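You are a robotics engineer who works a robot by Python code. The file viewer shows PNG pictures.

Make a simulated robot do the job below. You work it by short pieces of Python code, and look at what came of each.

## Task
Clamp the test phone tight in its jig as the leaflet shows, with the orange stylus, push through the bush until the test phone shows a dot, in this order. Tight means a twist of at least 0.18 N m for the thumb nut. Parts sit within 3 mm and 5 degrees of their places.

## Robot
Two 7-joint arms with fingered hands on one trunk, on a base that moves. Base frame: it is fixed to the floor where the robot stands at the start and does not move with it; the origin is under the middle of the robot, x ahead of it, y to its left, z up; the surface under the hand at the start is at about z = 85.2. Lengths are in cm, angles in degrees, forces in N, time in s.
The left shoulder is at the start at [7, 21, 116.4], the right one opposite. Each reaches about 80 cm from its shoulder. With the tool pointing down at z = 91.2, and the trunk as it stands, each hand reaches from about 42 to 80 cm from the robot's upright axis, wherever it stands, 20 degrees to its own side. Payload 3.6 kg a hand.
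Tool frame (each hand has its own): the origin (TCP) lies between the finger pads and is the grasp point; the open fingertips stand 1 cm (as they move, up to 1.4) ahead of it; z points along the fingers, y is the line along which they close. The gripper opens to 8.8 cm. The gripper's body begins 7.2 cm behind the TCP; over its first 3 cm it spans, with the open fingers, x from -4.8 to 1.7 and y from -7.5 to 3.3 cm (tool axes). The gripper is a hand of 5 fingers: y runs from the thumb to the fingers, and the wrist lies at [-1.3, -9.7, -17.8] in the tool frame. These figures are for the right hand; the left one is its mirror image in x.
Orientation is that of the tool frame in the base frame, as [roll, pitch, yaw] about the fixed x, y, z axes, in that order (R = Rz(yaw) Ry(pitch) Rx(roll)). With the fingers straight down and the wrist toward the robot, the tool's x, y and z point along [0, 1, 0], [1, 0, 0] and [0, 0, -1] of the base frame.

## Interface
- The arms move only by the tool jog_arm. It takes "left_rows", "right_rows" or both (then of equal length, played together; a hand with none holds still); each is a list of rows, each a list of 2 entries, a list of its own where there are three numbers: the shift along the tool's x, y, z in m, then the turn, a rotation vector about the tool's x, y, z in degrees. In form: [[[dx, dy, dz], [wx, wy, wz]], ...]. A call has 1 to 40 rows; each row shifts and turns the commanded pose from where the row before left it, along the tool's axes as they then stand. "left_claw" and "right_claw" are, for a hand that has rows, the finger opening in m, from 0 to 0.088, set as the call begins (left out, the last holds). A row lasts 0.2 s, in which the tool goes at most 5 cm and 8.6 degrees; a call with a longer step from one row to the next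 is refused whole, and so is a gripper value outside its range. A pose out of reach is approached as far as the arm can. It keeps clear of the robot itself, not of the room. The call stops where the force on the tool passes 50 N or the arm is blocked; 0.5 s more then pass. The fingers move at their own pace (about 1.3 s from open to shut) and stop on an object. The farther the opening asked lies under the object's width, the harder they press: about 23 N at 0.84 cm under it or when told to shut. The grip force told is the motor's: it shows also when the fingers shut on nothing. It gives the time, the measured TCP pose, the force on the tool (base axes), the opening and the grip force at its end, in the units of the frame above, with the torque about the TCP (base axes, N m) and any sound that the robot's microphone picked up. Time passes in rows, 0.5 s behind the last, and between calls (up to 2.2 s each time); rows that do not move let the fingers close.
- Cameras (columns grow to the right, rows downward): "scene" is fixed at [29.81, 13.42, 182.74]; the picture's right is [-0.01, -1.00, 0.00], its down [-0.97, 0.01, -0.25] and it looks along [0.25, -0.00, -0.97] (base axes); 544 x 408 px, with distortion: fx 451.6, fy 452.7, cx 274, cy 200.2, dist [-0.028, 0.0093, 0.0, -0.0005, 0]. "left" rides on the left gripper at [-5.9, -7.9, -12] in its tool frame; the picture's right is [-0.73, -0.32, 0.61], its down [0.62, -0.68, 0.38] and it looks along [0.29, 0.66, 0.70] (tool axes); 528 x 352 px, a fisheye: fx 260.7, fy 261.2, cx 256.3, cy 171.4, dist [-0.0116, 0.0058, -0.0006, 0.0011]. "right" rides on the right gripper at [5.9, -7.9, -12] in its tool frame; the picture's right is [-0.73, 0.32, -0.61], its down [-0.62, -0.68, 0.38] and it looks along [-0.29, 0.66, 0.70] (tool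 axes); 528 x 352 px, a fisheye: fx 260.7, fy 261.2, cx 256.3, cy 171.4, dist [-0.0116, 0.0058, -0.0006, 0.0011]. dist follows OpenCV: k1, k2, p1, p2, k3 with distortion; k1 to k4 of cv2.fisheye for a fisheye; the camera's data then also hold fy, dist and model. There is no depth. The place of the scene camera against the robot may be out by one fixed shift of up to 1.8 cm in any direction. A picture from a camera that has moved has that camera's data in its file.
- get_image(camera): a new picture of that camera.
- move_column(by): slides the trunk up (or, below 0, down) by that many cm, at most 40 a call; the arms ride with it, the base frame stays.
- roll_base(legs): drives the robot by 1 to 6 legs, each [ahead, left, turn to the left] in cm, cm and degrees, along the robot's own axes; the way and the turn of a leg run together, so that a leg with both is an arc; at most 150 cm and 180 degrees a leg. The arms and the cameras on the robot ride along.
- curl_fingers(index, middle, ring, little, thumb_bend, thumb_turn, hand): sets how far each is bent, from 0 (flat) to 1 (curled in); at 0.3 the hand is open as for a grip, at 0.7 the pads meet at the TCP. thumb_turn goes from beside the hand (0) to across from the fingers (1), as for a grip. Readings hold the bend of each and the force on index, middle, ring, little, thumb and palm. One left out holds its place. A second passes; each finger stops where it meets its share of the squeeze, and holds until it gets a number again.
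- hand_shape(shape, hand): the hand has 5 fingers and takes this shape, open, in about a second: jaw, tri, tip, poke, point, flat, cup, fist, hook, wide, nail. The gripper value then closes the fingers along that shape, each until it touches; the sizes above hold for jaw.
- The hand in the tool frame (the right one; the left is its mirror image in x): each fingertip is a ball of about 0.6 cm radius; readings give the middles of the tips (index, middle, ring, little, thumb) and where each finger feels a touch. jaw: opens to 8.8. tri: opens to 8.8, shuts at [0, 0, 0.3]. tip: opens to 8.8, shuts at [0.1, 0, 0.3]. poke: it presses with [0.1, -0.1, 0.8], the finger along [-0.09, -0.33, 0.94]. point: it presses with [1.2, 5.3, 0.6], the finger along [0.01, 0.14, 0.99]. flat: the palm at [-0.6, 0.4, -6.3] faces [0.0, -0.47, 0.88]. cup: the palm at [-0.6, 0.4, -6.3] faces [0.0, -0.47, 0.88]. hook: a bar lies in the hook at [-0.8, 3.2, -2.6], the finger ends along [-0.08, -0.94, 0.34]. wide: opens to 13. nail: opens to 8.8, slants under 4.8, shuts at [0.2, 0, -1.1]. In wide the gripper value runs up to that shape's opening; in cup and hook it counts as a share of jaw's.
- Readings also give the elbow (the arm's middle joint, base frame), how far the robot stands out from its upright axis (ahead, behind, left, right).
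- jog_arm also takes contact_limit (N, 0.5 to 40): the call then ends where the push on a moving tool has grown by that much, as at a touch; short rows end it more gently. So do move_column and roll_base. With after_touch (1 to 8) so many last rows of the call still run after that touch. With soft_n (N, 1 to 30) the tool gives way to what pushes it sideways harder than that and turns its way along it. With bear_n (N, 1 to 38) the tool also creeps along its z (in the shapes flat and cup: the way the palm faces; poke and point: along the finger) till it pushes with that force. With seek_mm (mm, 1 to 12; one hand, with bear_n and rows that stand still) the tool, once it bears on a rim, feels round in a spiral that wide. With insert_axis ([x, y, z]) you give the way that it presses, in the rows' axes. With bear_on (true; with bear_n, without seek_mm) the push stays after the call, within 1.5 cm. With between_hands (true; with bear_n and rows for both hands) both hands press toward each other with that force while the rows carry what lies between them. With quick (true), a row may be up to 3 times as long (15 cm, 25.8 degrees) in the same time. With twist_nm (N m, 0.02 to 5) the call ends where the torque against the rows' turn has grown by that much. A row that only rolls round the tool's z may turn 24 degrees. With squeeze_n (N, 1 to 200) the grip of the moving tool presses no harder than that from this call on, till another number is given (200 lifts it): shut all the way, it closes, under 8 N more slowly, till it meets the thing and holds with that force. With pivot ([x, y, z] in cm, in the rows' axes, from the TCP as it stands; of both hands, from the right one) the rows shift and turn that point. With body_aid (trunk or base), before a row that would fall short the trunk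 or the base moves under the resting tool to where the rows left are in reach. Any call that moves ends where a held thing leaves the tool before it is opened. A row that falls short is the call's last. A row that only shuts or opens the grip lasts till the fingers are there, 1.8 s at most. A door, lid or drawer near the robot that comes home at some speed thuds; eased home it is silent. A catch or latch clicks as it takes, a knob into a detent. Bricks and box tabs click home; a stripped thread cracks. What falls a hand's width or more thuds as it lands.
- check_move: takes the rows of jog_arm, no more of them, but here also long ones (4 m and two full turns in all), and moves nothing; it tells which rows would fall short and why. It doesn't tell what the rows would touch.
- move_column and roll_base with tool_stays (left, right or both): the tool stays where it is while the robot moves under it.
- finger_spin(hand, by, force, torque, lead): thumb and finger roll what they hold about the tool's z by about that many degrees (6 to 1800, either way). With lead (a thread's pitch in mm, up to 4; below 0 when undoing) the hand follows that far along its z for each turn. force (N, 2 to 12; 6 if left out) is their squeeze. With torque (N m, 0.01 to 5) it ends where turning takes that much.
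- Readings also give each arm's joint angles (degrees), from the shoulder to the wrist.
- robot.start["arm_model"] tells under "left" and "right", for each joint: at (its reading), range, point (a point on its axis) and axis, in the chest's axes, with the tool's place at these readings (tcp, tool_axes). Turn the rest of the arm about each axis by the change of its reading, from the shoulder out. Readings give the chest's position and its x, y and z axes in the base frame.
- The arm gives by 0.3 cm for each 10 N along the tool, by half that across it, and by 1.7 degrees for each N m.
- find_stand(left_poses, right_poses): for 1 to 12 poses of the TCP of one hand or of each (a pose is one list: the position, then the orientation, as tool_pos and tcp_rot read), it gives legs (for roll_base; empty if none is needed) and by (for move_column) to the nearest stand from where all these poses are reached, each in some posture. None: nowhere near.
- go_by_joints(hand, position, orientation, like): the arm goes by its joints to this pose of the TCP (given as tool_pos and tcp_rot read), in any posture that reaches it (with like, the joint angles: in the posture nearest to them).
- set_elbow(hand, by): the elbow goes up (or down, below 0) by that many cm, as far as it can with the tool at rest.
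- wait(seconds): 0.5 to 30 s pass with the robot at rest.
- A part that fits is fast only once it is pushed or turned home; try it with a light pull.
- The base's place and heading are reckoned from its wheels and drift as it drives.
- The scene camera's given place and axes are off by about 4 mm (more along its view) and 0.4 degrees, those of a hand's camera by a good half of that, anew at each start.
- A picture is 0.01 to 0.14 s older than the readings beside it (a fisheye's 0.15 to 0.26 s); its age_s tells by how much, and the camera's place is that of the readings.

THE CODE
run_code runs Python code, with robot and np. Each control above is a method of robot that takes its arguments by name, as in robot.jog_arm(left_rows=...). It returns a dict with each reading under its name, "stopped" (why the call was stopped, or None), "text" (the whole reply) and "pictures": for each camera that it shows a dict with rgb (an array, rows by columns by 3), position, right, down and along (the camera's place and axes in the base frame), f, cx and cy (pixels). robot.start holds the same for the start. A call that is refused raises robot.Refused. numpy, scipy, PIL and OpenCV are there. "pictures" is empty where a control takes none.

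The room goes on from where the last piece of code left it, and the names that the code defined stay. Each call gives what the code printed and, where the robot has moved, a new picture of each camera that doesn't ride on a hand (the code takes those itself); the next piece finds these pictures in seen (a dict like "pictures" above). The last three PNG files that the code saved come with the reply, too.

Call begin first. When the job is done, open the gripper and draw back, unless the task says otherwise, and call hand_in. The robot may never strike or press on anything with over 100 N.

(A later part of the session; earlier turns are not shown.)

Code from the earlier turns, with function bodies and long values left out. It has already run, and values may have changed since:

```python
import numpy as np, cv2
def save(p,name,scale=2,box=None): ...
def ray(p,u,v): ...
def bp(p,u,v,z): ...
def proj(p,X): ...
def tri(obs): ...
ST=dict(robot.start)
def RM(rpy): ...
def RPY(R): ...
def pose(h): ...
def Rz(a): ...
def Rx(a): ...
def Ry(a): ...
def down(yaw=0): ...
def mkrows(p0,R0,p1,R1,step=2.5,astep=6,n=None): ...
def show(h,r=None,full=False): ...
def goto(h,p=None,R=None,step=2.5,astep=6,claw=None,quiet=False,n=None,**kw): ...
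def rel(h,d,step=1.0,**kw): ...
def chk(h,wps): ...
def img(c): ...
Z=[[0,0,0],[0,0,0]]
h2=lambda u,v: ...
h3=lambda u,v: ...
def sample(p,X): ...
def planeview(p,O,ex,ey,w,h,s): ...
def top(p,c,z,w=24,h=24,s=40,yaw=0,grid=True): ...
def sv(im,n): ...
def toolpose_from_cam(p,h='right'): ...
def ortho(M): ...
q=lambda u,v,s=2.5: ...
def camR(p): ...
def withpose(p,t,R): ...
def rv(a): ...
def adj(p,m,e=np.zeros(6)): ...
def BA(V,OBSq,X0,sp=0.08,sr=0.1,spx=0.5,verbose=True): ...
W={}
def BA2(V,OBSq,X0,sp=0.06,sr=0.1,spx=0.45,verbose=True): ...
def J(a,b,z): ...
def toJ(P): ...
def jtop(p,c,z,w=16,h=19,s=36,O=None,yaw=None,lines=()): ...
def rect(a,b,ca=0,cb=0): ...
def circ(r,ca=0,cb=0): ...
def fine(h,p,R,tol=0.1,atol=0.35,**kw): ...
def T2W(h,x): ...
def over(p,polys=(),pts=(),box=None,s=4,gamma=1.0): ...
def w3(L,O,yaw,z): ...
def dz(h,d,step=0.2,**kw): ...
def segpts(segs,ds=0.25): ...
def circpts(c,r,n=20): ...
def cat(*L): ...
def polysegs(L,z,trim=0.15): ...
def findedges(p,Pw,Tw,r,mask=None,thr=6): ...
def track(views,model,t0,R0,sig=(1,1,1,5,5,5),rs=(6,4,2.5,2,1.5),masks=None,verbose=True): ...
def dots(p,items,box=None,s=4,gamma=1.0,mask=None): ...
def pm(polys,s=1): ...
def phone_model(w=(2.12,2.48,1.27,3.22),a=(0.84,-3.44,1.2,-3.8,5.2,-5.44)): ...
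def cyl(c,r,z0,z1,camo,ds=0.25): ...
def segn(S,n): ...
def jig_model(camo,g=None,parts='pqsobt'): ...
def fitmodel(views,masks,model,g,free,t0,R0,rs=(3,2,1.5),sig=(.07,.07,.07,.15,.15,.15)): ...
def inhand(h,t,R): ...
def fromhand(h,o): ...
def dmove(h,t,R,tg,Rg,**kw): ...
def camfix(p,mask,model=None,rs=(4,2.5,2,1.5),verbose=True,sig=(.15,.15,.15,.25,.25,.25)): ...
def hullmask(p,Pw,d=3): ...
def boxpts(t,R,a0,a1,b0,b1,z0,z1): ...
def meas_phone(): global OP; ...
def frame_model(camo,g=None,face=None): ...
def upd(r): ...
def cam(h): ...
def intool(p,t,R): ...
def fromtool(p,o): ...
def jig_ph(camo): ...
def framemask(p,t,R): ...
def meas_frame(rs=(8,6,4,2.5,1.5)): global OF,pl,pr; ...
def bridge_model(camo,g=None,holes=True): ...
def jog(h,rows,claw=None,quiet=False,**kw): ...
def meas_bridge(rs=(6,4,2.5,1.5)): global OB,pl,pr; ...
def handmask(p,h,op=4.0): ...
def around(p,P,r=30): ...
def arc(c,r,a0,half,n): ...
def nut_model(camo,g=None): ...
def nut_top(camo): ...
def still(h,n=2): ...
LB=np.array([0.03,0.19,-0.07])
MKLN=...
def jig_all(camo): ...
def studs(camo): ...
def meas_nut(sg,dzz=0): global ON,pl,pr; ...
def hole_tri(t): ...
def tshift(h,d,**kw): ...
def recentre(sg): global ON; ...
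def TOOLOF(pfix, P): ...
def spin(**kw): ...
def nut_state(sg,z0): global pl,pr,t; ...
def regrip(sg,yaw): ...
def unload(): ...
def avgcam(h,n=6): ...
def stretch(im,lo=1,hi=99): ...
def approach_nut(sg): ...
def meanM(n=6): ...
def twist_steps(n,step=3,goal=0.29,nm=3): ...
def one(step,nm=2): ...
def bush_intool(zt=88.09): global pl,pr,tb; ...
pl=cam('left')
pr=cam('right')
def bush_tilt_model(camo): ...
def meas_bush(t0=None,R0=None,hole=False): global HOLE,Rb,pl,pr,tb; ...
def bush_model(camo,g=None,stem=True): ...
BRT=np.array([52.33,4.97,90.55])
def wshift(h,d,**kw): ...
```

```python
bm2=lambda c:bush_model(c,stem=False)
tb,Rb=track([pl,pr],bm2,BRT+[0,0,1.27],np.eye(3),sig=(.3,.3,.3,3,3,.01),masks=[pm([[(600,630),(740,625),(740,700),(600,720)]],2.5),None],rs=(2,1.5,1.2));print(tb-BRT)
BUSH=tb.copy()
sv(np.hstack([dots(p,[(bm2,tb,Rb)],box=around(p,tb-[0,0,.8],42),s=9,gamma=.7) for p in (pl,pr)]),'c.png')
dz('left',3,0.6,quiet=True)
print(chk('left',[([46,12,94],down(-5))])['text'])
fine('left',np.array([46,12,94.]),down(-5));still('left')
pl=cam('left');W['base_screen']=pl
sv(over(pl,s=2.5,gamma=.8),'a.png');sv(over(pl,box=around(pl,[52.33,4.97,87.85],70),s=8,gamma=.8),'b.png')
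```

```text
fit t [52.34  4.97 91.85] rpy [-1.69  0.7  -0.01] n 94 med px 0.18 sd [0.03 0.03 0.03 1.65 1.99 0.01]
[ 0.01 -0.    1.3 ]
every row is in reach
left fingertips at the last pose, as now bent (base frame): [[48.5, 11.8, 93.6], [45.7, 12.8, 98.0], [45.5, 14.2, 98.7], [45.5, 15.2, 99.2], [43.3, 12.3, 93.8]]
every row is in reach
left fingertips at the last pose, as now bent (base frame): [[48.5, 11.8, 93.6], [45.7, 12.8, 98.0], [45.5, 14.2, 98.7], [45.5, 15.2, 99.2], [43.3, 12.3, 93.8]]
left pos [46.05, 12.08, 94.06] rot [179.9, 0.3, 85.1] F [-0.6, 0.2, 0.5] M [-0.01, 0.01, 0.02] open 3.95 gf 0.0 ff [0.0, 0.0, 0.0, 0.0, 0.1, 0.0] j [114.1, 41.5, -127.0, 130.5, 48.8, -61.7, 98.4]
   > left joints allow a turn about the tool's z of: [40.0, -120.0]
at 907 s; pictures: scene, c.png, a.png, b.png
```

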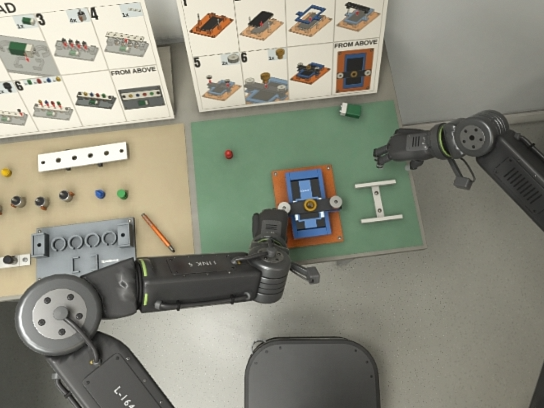

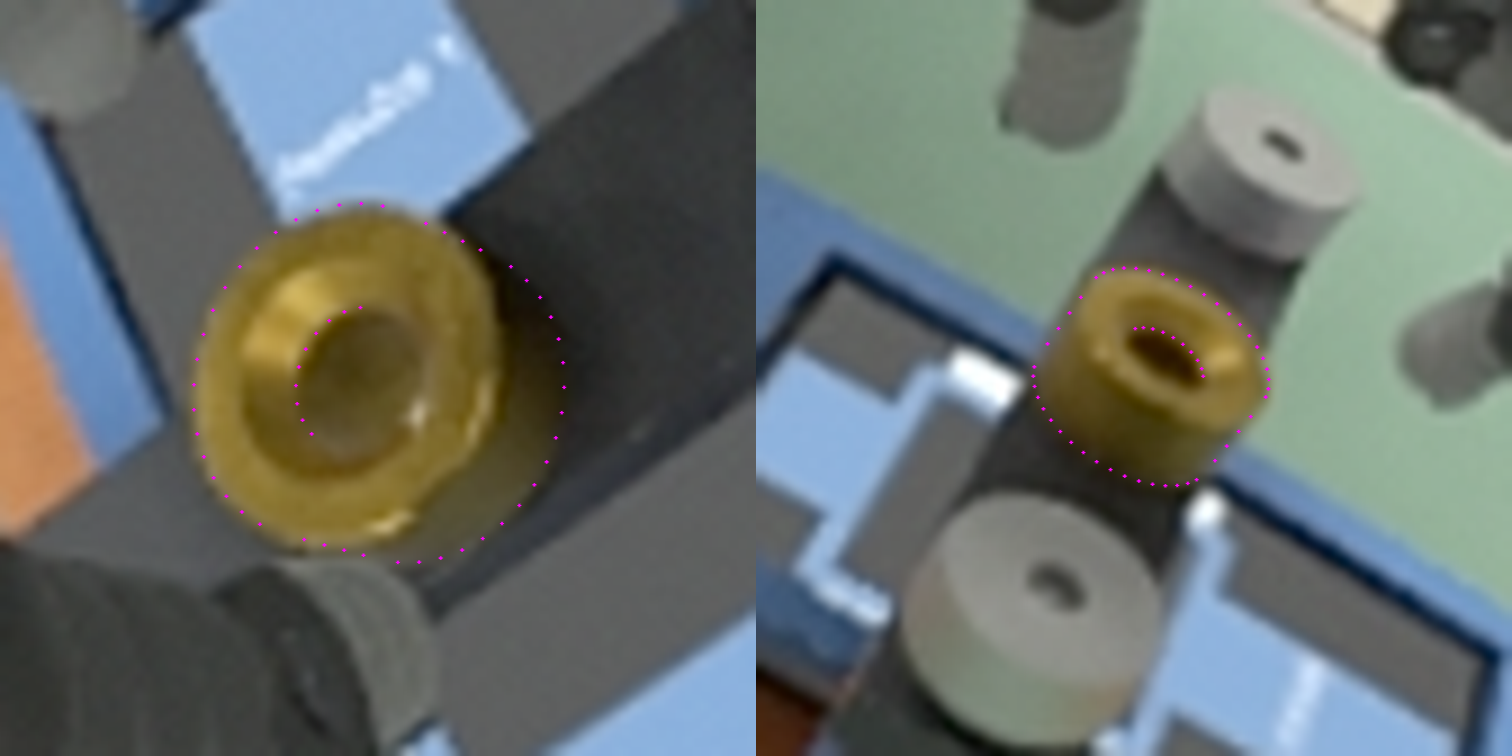

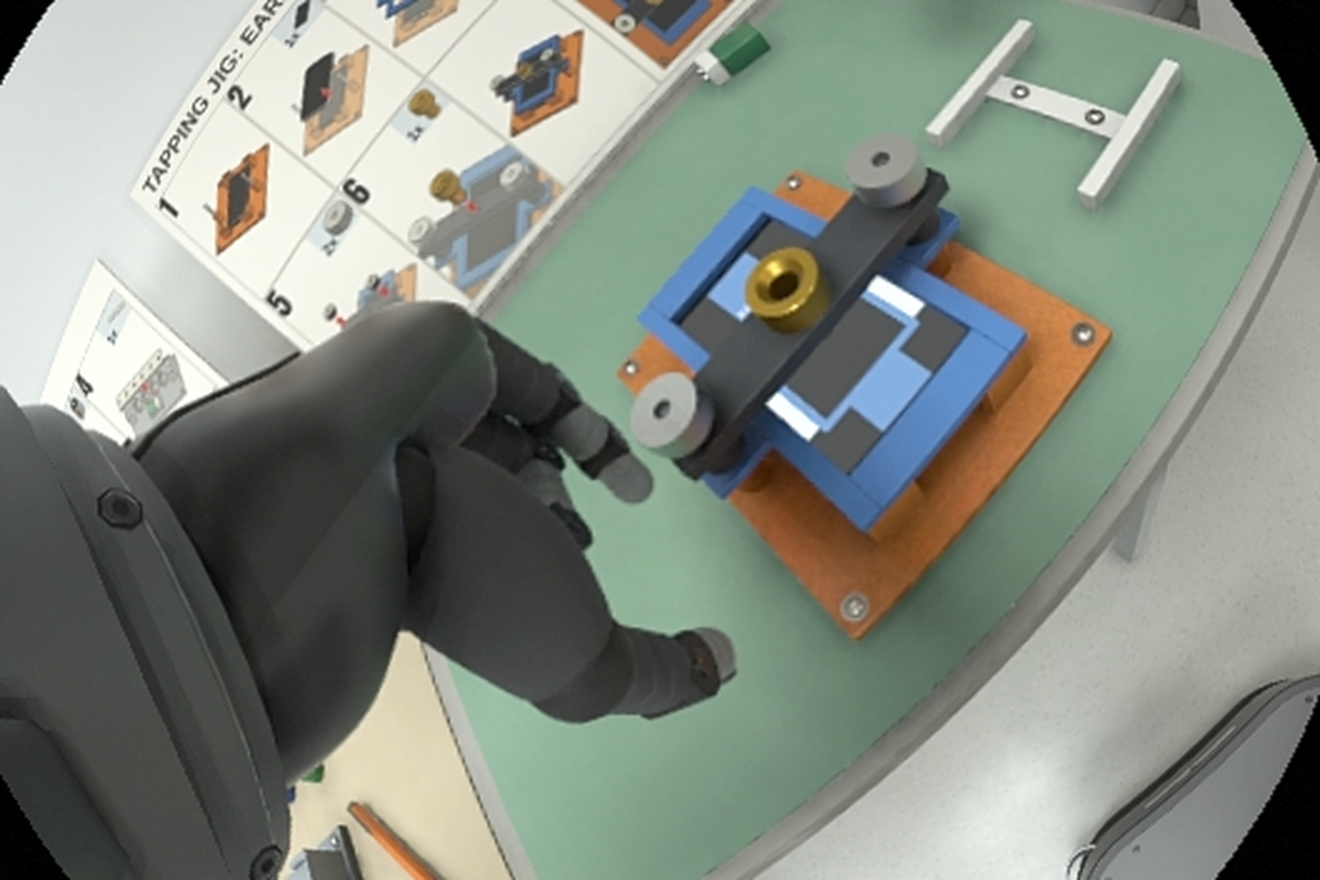

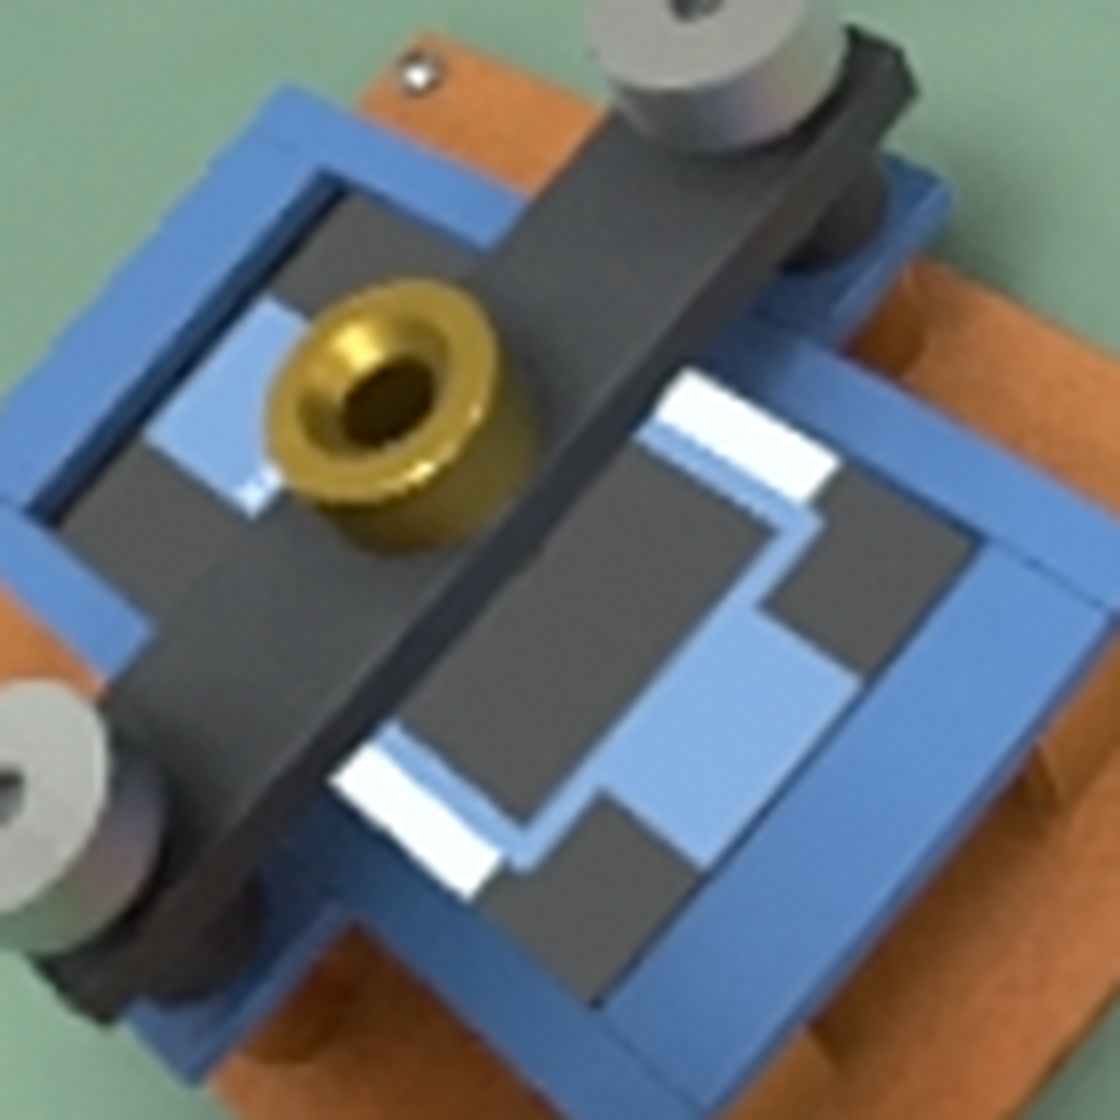

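```python
dz('left',4,0.8,quiet=True)
goto('left',[48.5,38,98],down(-48.5),step=2,quiet=True)
fine('left',np.array([48.5,38,92.]),down(-48.5),step=1);still('left')
pl=cam('left');W['sty1']=pl
S0=np.array([43.53,33.95,85.8]);S1=np.array([51.9,41.35,86.0])
sv(over(pl,pts=[S0,S1],s=2.5,gamma=.8),'a.png')
def side(psi,al=0):
    z=np.array([np.cos(np.radians(psi)),np.sin(np.radians(psi)),0]);x=np.array([0,0,1.]);R=np.stack([x,np.cross(z,x),z],1)
    return R@Ry(-al)
print(side(0,20))
for psi in (40,20,0,-20,-40,-60):
    print(psi);r=chk('left',[([48,30,102],down(-48.5)),([52.3,8,102],side(psi)),([52.3,5,96.3],side(psi))])
print({k:[j['range'] for j in v] if isinstance(v,list) and isinstance(v[0],dict) else None for k,v in robot.start['arm_model']['left'].items()})
```

```text
left pos [48.54, 38.08, 92.0] rot [-179.7, -0.1, 41.4] F [0.2, -0.7, 0.6] M [0.03, -0.02, -0.01] open 3.95 gf 0.1 ff [0.0, 0.1, 0.0, 0.0, 0.0, 0.0] j [105.4, 80.4, -118.5, 97.0, 116.8, -47.1, -45.6]
   > left joints allow a turn about the tool's z of: [60.0, -130.0]
[[ 0.34  0.    0.94]
 [ 0.   -1.    0.  ]
 [ 0.94  0.   -0.34]]
40
left hand would fall short: row 2, 3 (row 2: joint 3, 6 at its end (1 is at the shoulder); short by 5.2 cm and 21.0 degrees; another posture of the arm reaches the last pose; with body_aid the robot looks for a place from which the rows are in reach)
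left fingertips at the last pose, as now bent (base frame): [[54.2, 3.2, 96.3], [49.0, 2.6, 97.0], [48.3, 2.4, 98.4], [47.8, 2.2, 99.4], [50.7, 7.2, 96.3]]
20
every row is in reach
left fingertips at the last pose, as now bent (base frame): [[53.5, 2.7, 96.3], [48.4, 3.9, 97.0], [47.6, 3.9, 98.4], [47.1, 3.8, 99.4], [51.5, 7.6, 96.3]]
0
every row is in reach
left fingertips at the last pose, as now bent (base frame): [[52.6, 2.4, 96.3], [48.2, 5.3, 97.0], [47.5, 5.6, 98.4], [47.0, 5.7, 99.4], [52.4, 7.7, 96.3]]
-20
every row is in reach
left fingertips at the last pose, as now bent (base frame): [[51.7, 2.4, 96.3], [48.6, 6.6, 97.0], [48.0, 7.1, 98.4], [47.6, 7.4, 99.4], [53.4, 7.4, 96.3]]
-40
every row is in reach
left fingertips at the last pose, as now bent (base frame): [[50.9, 2.7, 96.3], [49.4, 7.8, 97.0], [49.0, 8.4, 98.4], [48.7, 8.8, 99.4], [54.1, 6.9, 96.3]]
-60
every row is in reach
left fingertips at the last pose, as now bent (base frame): [[50.2, 3.3, 96.3], [50.5, 8.6, 97.0], [50.4, 9.3, 98.4], [50.2, 9.8, 99.4], [54.7, 6.1, 96.3]]
{'at': None, 'range': None, 'point': None, 'axis': None, 'slides': None, 'tcp': None, 'tool_axes': None}
at 915 s; pictures: scene, a.png
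```

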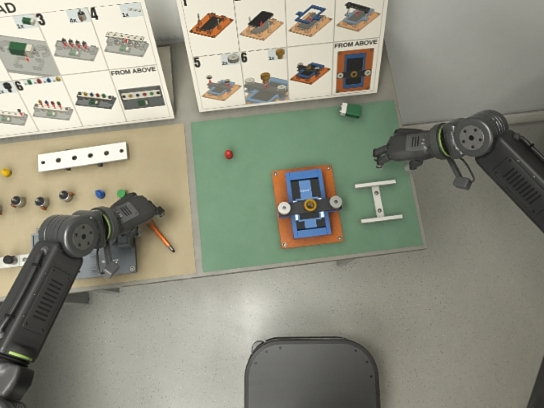

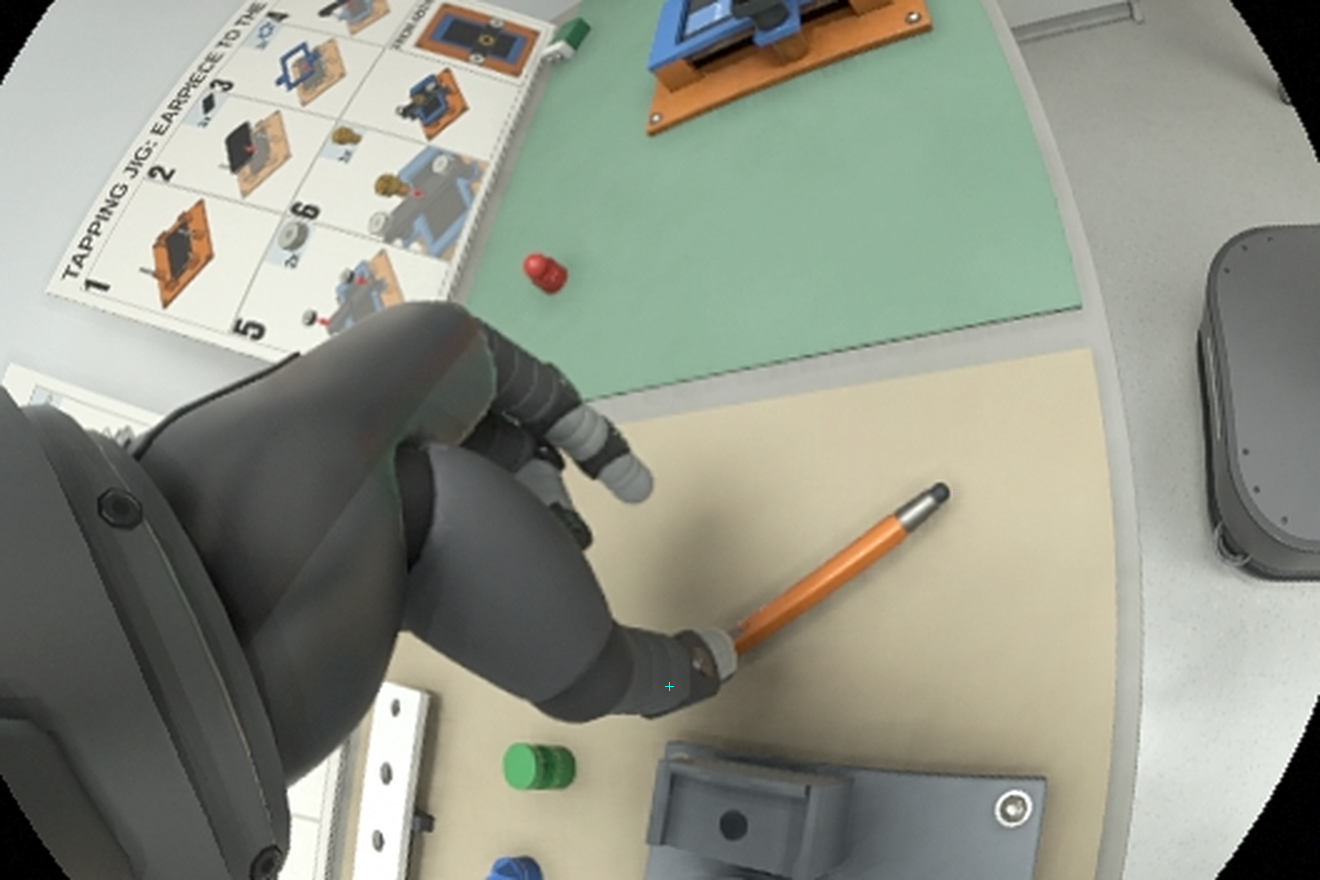

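```python
print(robot.start['arm_model']['left'])
fine('left',np.array([54,39,93.]),down(-48.5),step=1);still('left')
W['sty2']=cam('left')
fine('left',np.array([52,38,92.]),down(-5),step=1);still('left')
W['sty3']=cam('left')
for k,n in(('sty2','a.png'),('sty3','b.png')):
    p=W[k];sv(over(p,pts=[S0,S1],box=around(p,(S0+S1)/2,90),s=7,gamma=.8),n);print(around(p,(S0+S1)/2,90))
```

```text
{'at': [-5.0, 114.83, 18.75, 119.7, 94.23, -58.83, 41.51], 'range': [[-66.0, 170.0], [-23.0, 147.0], [-147.0, 147.0], [2.0, 144.0], [-164.0, 164.0], [-81.0, 81.0], [-172.0, 172.0]], 'point': [[6.7, 14.1, 0.05], [6.7, 20.89, 0.06], [7.03, 29.24, 3.92], [10.61, 48.32, 13.54], [19.77, 45.14, 14.67], [36.07, 33.91, 14.17], [39.4, 33.92, 9.79]], 'axis': [[0.0, -1.0, -0.0012], [0.9964, 0.0001, -0.0847], [-0.0355, -0.9071, -0.4195], [0.2476, 0.3987, -0.883], [-0.8234, 0.5669, 0.0251], [-0.5275, -0.7483, -0.4021], [-0.6052, -0.0012, 0.7961]], 'slides': [False, False, False, False, False, False, False], 'tcp': [45.84, 32.68, -3.57], 'tool_axes': [[0.0, 1.0, 0.0014], [1.0, 0.0, 0.0043], [0.0043, 0.0014, -1.0]]}
left pos [53.99, 39.02, 93.02] rot [-179.7, 0.2, 41.5] F [0.0, -0.6, 0.0] M [-0.01, 0.01, -0.01] open 3.95 gf 0.0 ff [0.0, 0.0, 0.0, 0.0, 0.0, 0.0] j [101.1, 70.5, -114.6, 81.9, 125.0, -50.2, -52.2]
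   > left joints allow a turn about the tool's z of: [40.0, -140.0]
left pos [51.87, 37.96, 92.0] rot [-179.9, 0.0, 84.9] F [-0.1, -0.2, -0.7] M [0.01, 0.03, -0.01] open 3.95 gf 0.1 ff [0.0, 0.0, 0.1, 0.0, 0.1, 0.1] j [112.3, 77.7, -125.9, 106.9, 70.3, -42.0, 33.4]
   > left joints allow a turn about the tool's z of: [90.0, -100.0]
(303, 142, 483, 322)
(251, 192, 431, 372)
at 922 s; pictures: scene, a.png, b.png
```

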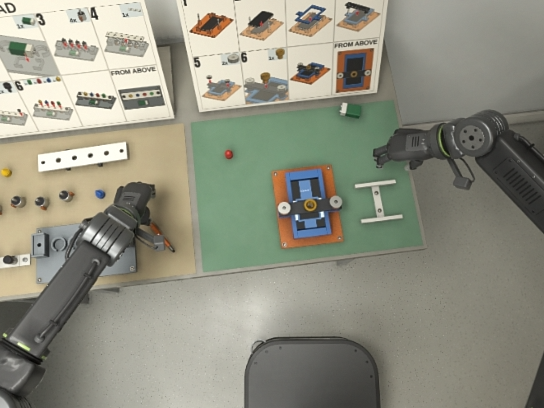

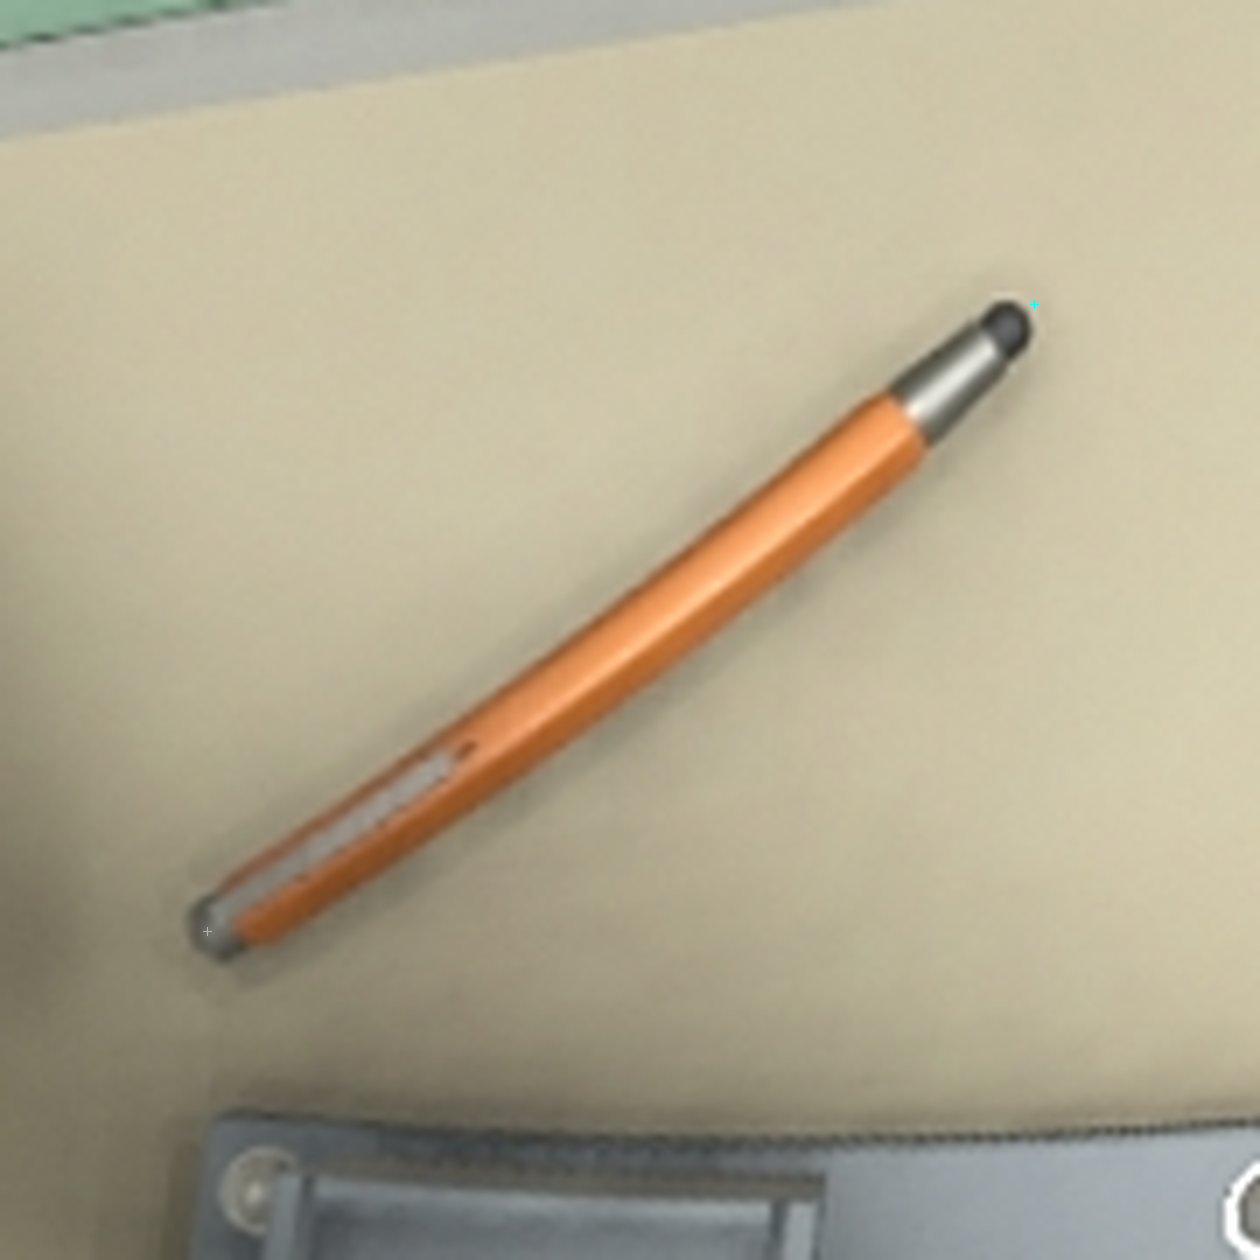

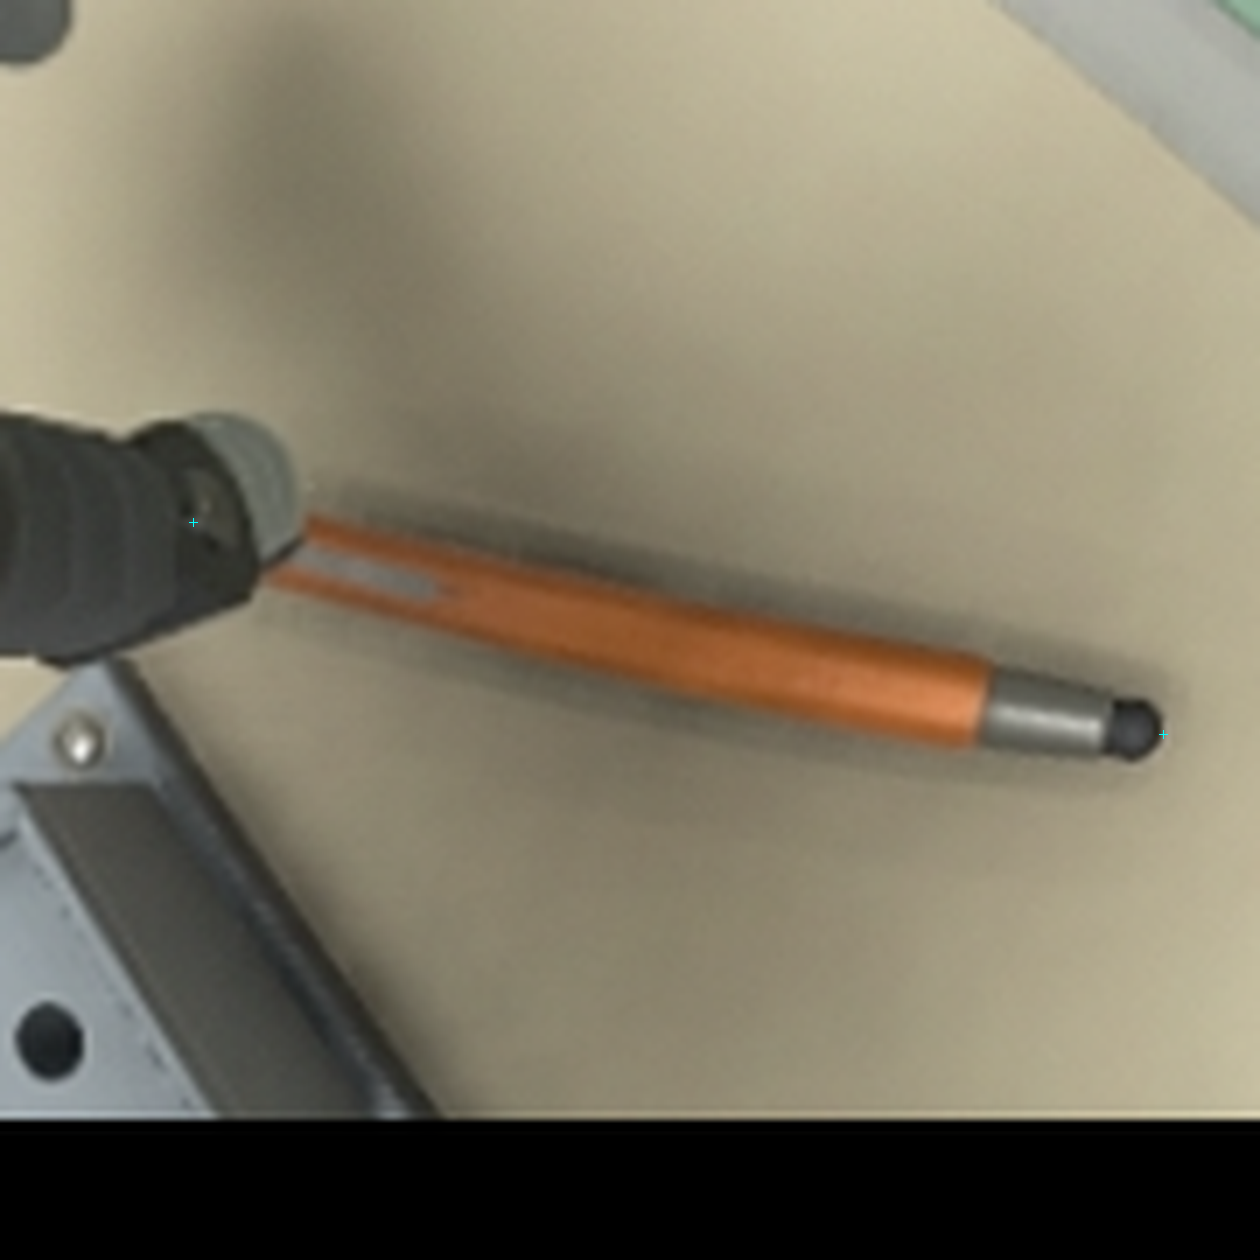

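```python
SP=dict(rb=0.32,r=0.45,z1=1.55,z2=10.3,rc=0.42,zt=10.6,rt=0.38)
def sty_model(camo,g=None,zmin=-1,zmax=12,clipmax=7.3):
    g=g or SP;L=[]
    def sil(r0,r1,z0,z1,n):
        A=cyl([0,0],r0,z0,z0,camo);B=cyl([0,0],r1,z1,z1,camo);P=[];T=[]
        for a,b in zip(A,B):
            a=np.array(a[0]);b=np.array(b[0]);P.append(np.linspace(a,b,n));T.append(np.tile((b-a)/np.linalg.norm(b-a),(n,1)))
        return np.concatenate(P),np.concatenate(T)
    def ball(c,r,sg,n):
        v=camo-np.array(c);v/=np.linalg.norm(v);a=np.array([0,0,sg])-v*v[2]*sg;a/=np.linalg.norm(a);b=np.cross(v,a);t=np.linspace(-1.5,1.5,n)[:,None]
        return np.array(c)+r*(np.cos(t)*a+np.sin(t)*b),-np.sin(t)*a+np.cos(t)*b
    L=[ball([0,0,0],g['rb'],-1,12),sil(g['rb']+.02,g['rc'],.45,g['z1']-.2,4),sil(g['r'],g['r'],g['z1']+.25,g['z2']-.3,26),arc([0,0,g['z1']],g['r'],np.arctan2(camo[1],camo[0]),.9,6),ball([0,0,g['zt']],g['rt'],1,8)]
    P,T=cat(*L);k=(P[:,2]>zmin)&(P[:,2]<zmax);return P[k],T[k]
def axR(d,xh=[0,0,1.]):
    d=np.array(d,float);d/=np.linalg.norm(d);x=np.array(xh)-d*(d@np.array(xh));x/=np.linalg.norm(x);return np.stack([x,np.cross(d,x),d],1)
tb_=tri([(W['sty2'],303+1005/7-.5,142+327/7-.5),(W['sty3'],251+1133/7-.5,192+729/7-.5),(W['sty1'],940/2.5-.5,492/2.5-.5)]);print(tb_)
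t=bp(W['sty2'],303+1005/7-.5,142+327/7-.5,85.75);te=bp(W['sty2'],303+220/7-.5,142+928/7-.5,85.75);print(t,te,np.linalg.norm(te-t))
R=axR(te-t);SP['zt']=np.linalg.norm(te-t);SP['z2']=SP['zt']-.3
mk=pm([[(600,630),(740,625),(740,700),(600,720)]],2.5)|MKLN
VS=[W['sty1'],W['sty2'],W['sty3']]
g,t2,R2,E=fitmodel(VS,[mk]*3,sty_model,SP,['rb','r','z1','rc','zt','rt'],t,R,rs=(3,2,1.5),sig=(.1,.1,.1,.1,.1,.1))
sv(np.hstack([dots(p,[(lambda c:sty_model(c,g),t2+e[:3],rv(e[3:])@R2)],box=around(p,(S0+S1)/2,72),s=5.5,gamma=.7) for p,e in list(zip(VS,E))[1:]]),'c.png')
print(t2,R2[:,2],t2+R2[:,2]*g['zt'])
```

```text
(array([43.84, 34.16, 85.98]), [0.09, 0.08, 0.09])
[43.86 34.18 85.75] [51.86 41.29 85.75] 10.695218662404006
{'rb': 0.315, 'r': 0.464, 'z1': 1.46, 'z2': 10.395, 'rc': 0.419, 'zt': 10.548, 'rt': 0.406} [43.86 34.19 85.87] [179.99 -89.85  41.46]
[[ 0.07 -0.07  0.03 -0.    0.    0.  ]
 [ 0.02  0.09 -0.01  0.   -0.   -0.01]
 [-0.09 -0.02 -0.01  0.   -0.    0.  ]]
[43.86 34.19 85.87] [ 0.75  0.66 -0.  ] [51.77 41.17 85.84]
at 922 s; pictures: c.png
```

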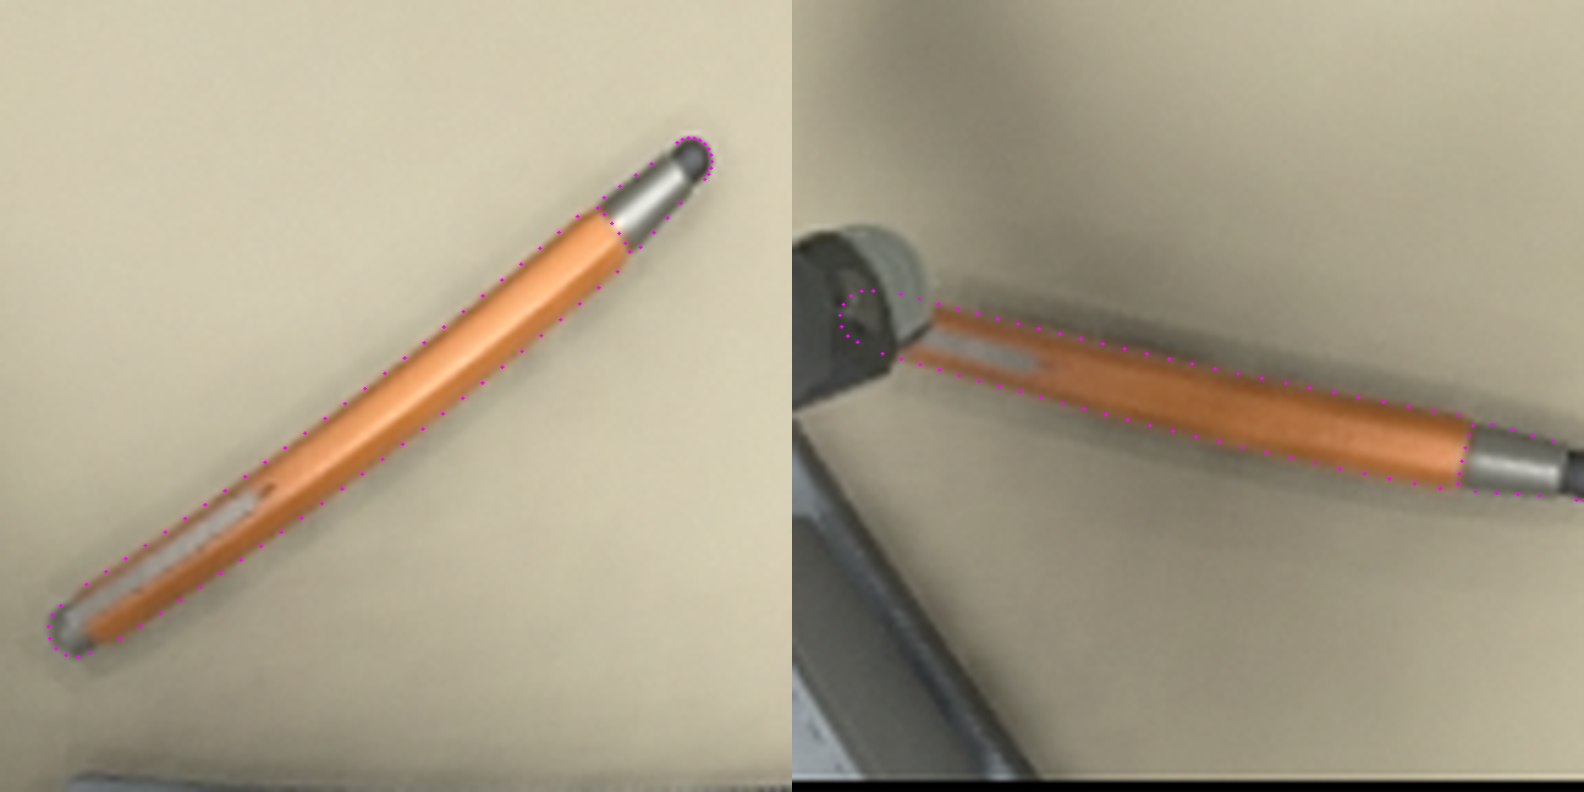

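```python
SP.update(rb=0.31,r=0.45,z1=1.46,z2=10.3,rc=0.41,zt=10.5,rt=0.4)
SB=np.array([43.86,34.19,85.8]);SD=np.array([np.cos(np.radians(41.46)),np.sin(np.radians(41.46)),0]);SR=axR(SD)
G=SB+7.0*SD
goto('left',[G[0],G[1],94],down(-48.54),step=1,quiet=True)
r=upd(robot.hand_shape(shape='nail',hand='left'))
jog('left',[Z]*6,claw=0.021,quiet=True)
fine('left',np.array([G[0],G[1],87.3]),down(-48.54),step=.6,contact_limit=3);still('left')
print(ST['left_fingertips'])
def sty_intool():
    global pl,ts,Rs
    pl=cam('left')
    ts,Rs=track([pl],lambda c:sty_model(c,zmax=6),SB,SR,sig=(.3,.3,.02,.02,.02,1),masks=[MKLN],rs=(4,3,2,1.5),verbose=False)
    a,A=intool(pl,ts,Rs);a=a-LB;d=A[:,2];s=-a[0]/d[0];c=a+s*d
    print('ball',ts,'dir in tool',d,'s at pinch %.2f'%s,'axis at pinch',c)
    return c,d
c,d=sty_intool()
sv(dots(pl,[(sty_model,ts,Rs)],box=(180,60,460,300),s=5,gamma=.8),'a.png')
```

```text
left pos [49.03, 38.86, 87.21] rot [179.9, 0.2, 41.4] F [-1.0, 1.2, 0.0] M [-0.01, 0.02, -0.03] open 2.02 gf 0.0 ff [0.0, 0.0, 0.0, 0.0, 0.0, 0.0] j [97.5, 77.6, -118.2, 91.7, 122.5, -41.6, -53.7]
   > left joints allow a turn about the tool's z of: [60.0, -20.0]
[[-0.27, 1.61, -0.99], [0.67, -0.33, -3.89], [2.0, -0.57, -4.6], [2.99, -0.62, -5.17], [-0.17, -1.72, -1.23]]
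ball [43.89 34.13 85.8 ] dir in tool [ 1.  0. -0.] s at pinch 6.99 axis at pinch [ 0.   -0.05  1.62]
at 932 s; pictures: scene, a.png
```

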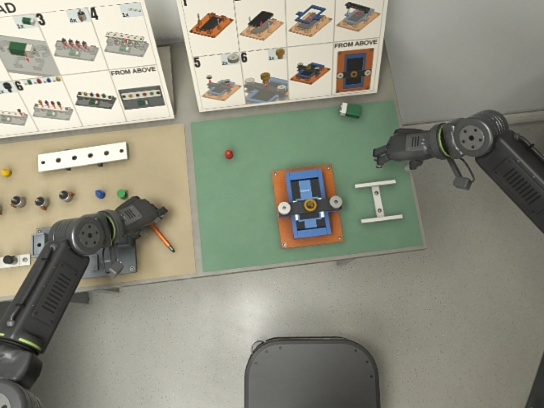

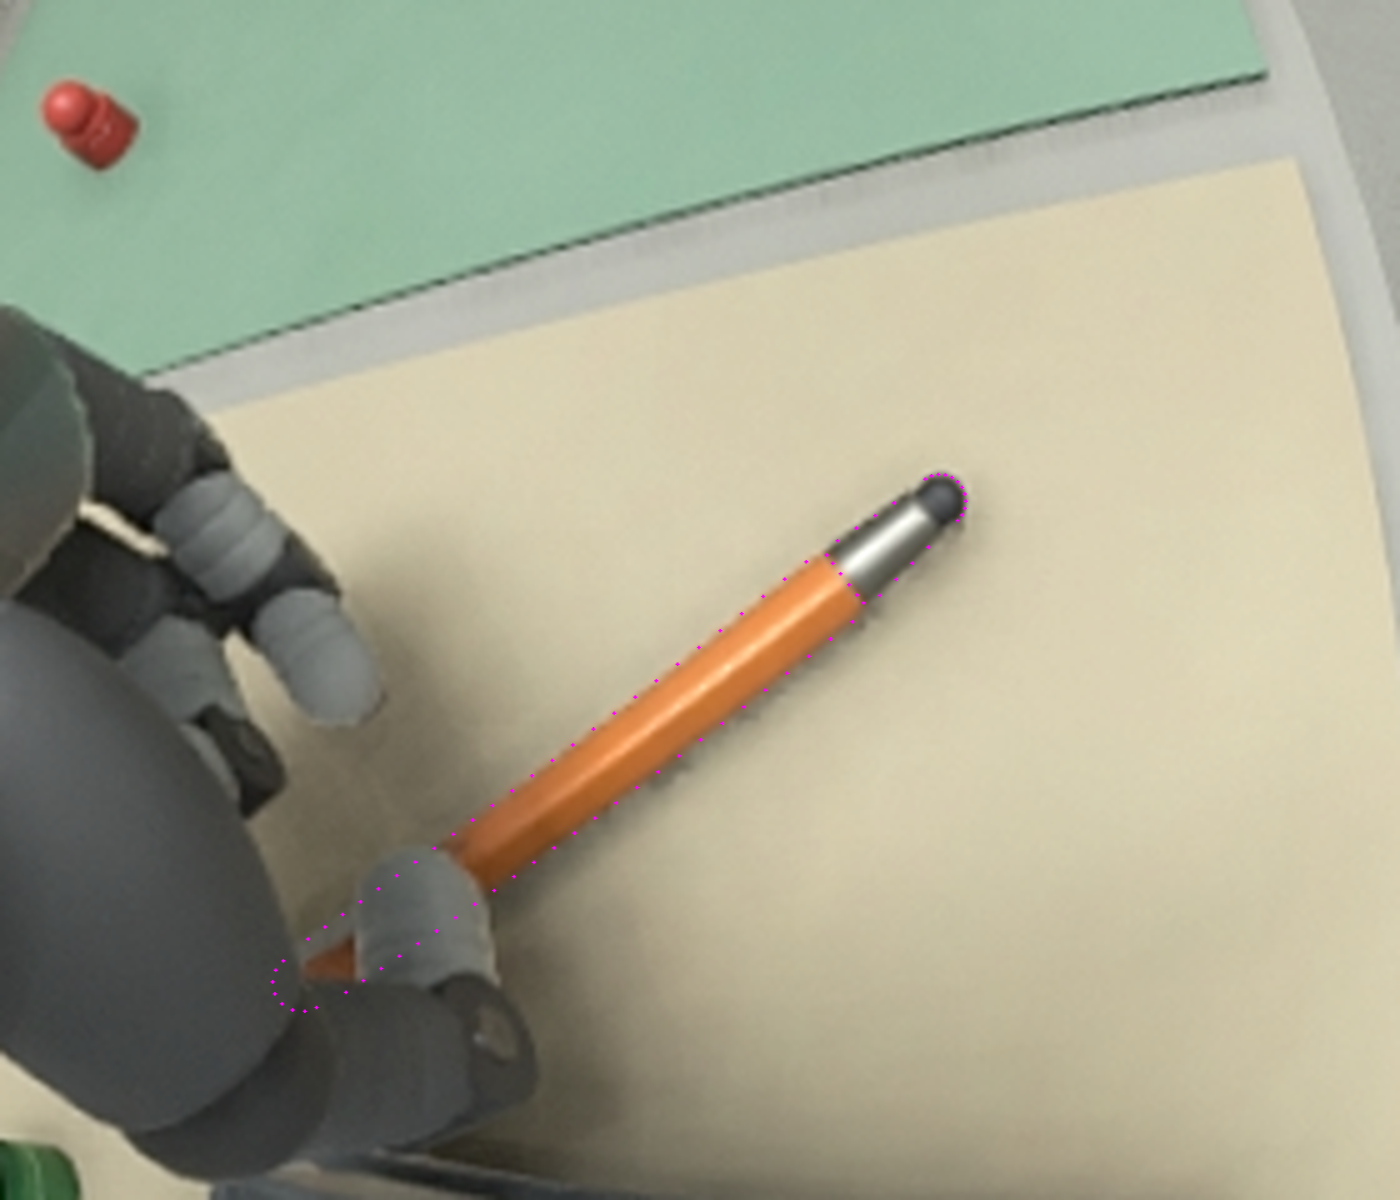

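```python
p=W['sty2']
for u,v,z in((215,1115,85.9),(700,1135,85.9),(1250,1120,85.9),(305,1178,88.5),(820,1185,88.5)):
    P=bp(p,303+u/7-.5,142+v/7-.5,z);print(P,'in tool',pose('left')[1].T@(P-pose('left')[0]))
r=dz('left',-1.8,0.3,contact_limit=2.5);still('left')
c,d=sty_intool()
sv(dots(pl,[(sty_model,ts,Rs)],box=(180,60,460,300),s=5,gamma=.8),'a.png')
```

```text
[51.35 43.33 85.9 ] in tool [ 4.7  -1.84  1.29]
[46.1  42.61 85.9 ] in tool [ 0.28 -4.77  1.29]
[40.45 41.97 85.9 ] in tool [-4.37 -8.02  1.3 ]
[49.37 43.4  88.5 ] in tool [ 3.26 -3.19 -1.31]
[44.7  42.67 88.5 ] in tool [-0.73 -5.74 -1.31]
left pos [49.17, 38.85, 85.49] rot [179.8, 0.2, 41.4] F [-1.5, -1.0, -0.1] M [0.01, -0.01, 0.01] open 2.02 gf 0.0 ff [0.0, 0.0, 0.1, 0.0, 0.0, 0.0] j [94.6, 76.6, -118.0, 90.4, 124.3, -39.5, -56.2]
   > left joints allow a turn about the tool's z of: [60.0, -20.0]
ball [43.78 34.06 85.8 ] dir in tool [ 1.  0. -0.] s at pinch 7.03 axis at pinch [ 0.   -0.03 -0.05]
at 934 s; pictures: scene, a.png
```

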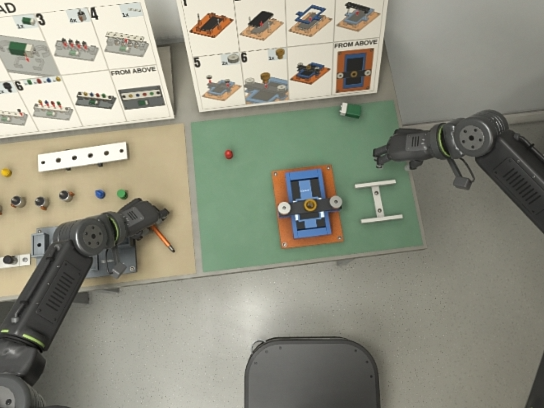

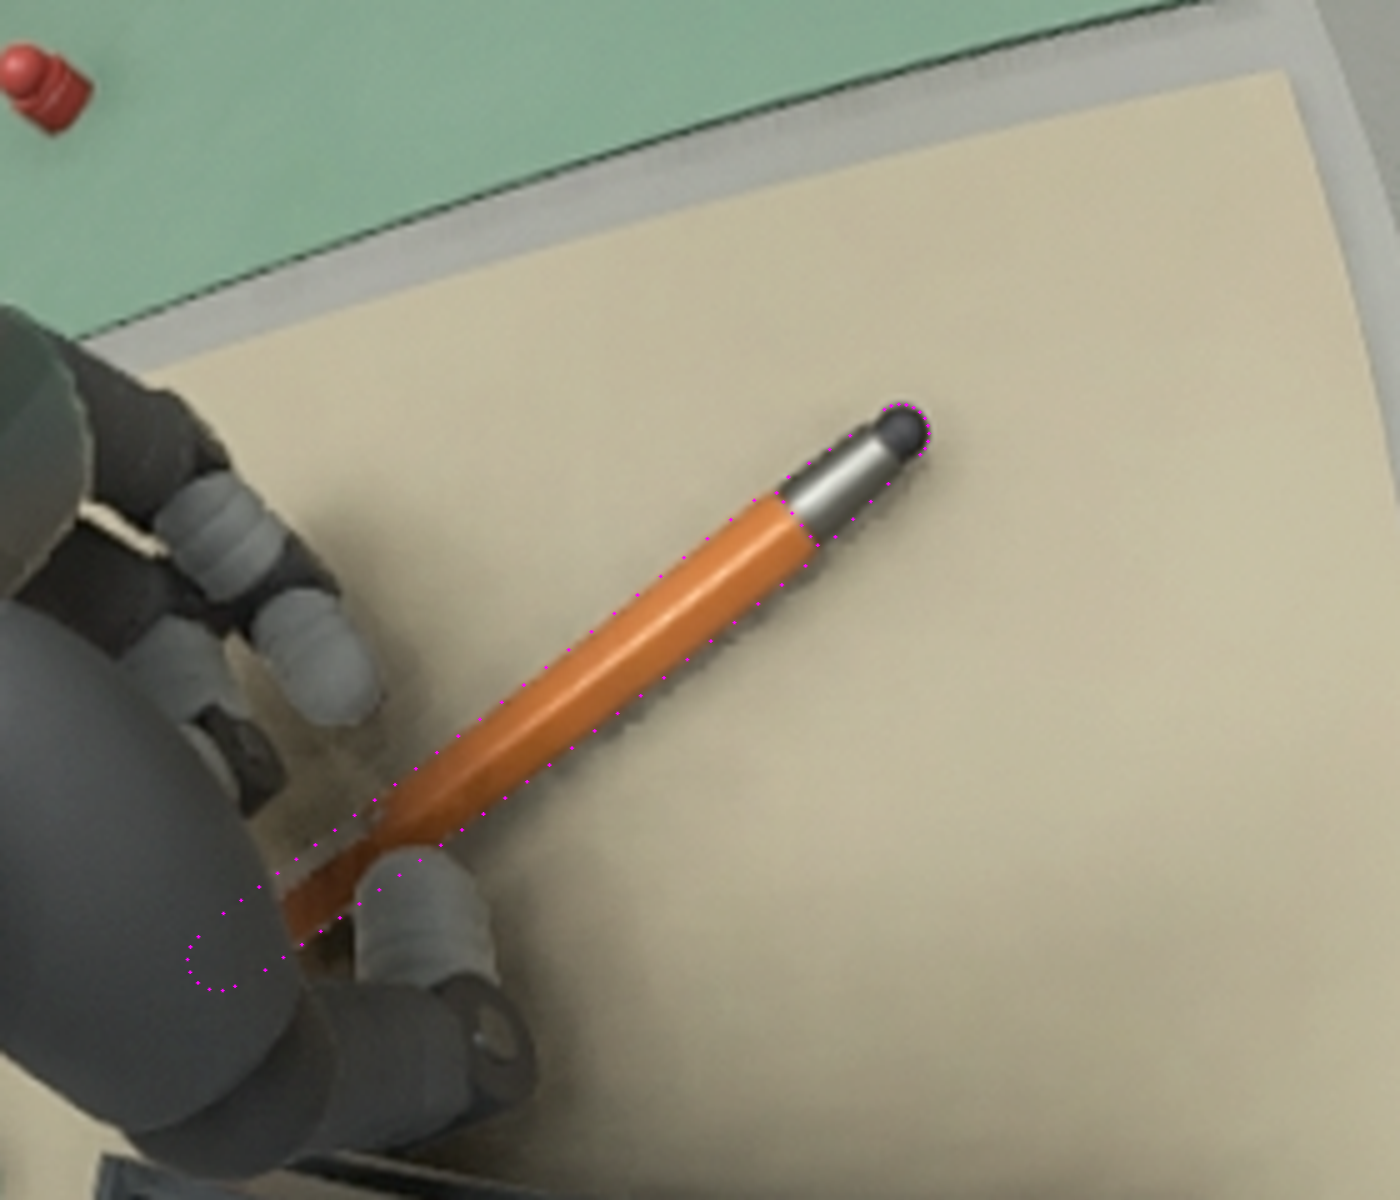

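```python
r=dz('left',-1.1,0.1,contact_limit=2.5);still('left');print(ST['left_mean force'],ST['left_finger forces'])
print([l for l in r['text'].split('\n') if 'touch' in l or 'feel' in l])
c,d=sty_intool()
sv(dots(pl,[(sty_model,ts,Rs)],box=(160,90,440,350),s=5,gamma=.7),'a.png')
```

```text
left pos [49.28, 38.69, 84.73] rot [179.7, 0.2, 41.5] F [1.2, 0.8, -0.5] M [-0.02, -0.02, 0.01] open 2.2 gf 0.2 ff [0.4, 0.1, 0.0, 0.1, 0.0, 0.0] j [92.9, 75.8, -117.7, 89.7, 125.1, -38.3, -57.1] STOPPED: stopped in row 11 (left hand): the force on the tool changed by as much as was asked; the commanded pose now lies on the row's line, as far along as the tool got
   > left joints allow a turn about the tool's z of: [60.0, -20.0]
   > stopped in row 11 (left hand): the force on the tool changed by as much as was asked; the commanded pose now lies on the row's line, as far along as the tool got
[-0.29, 0.12, 0.62] [1.0, 0.1, 0.0, 0.1, 0.1, 0.0]
['left_touch: [[-0.55, 1.3, -0.52], -, -, -, -]']
ball [43.97 34.2  85.8 ] dir in tool [ 1.    0.01 -0.01] s at pinch 7.01 axis at pinch [ 0.   -0.12 -0.79]
at 937 s; pictures: scene, a.png
```

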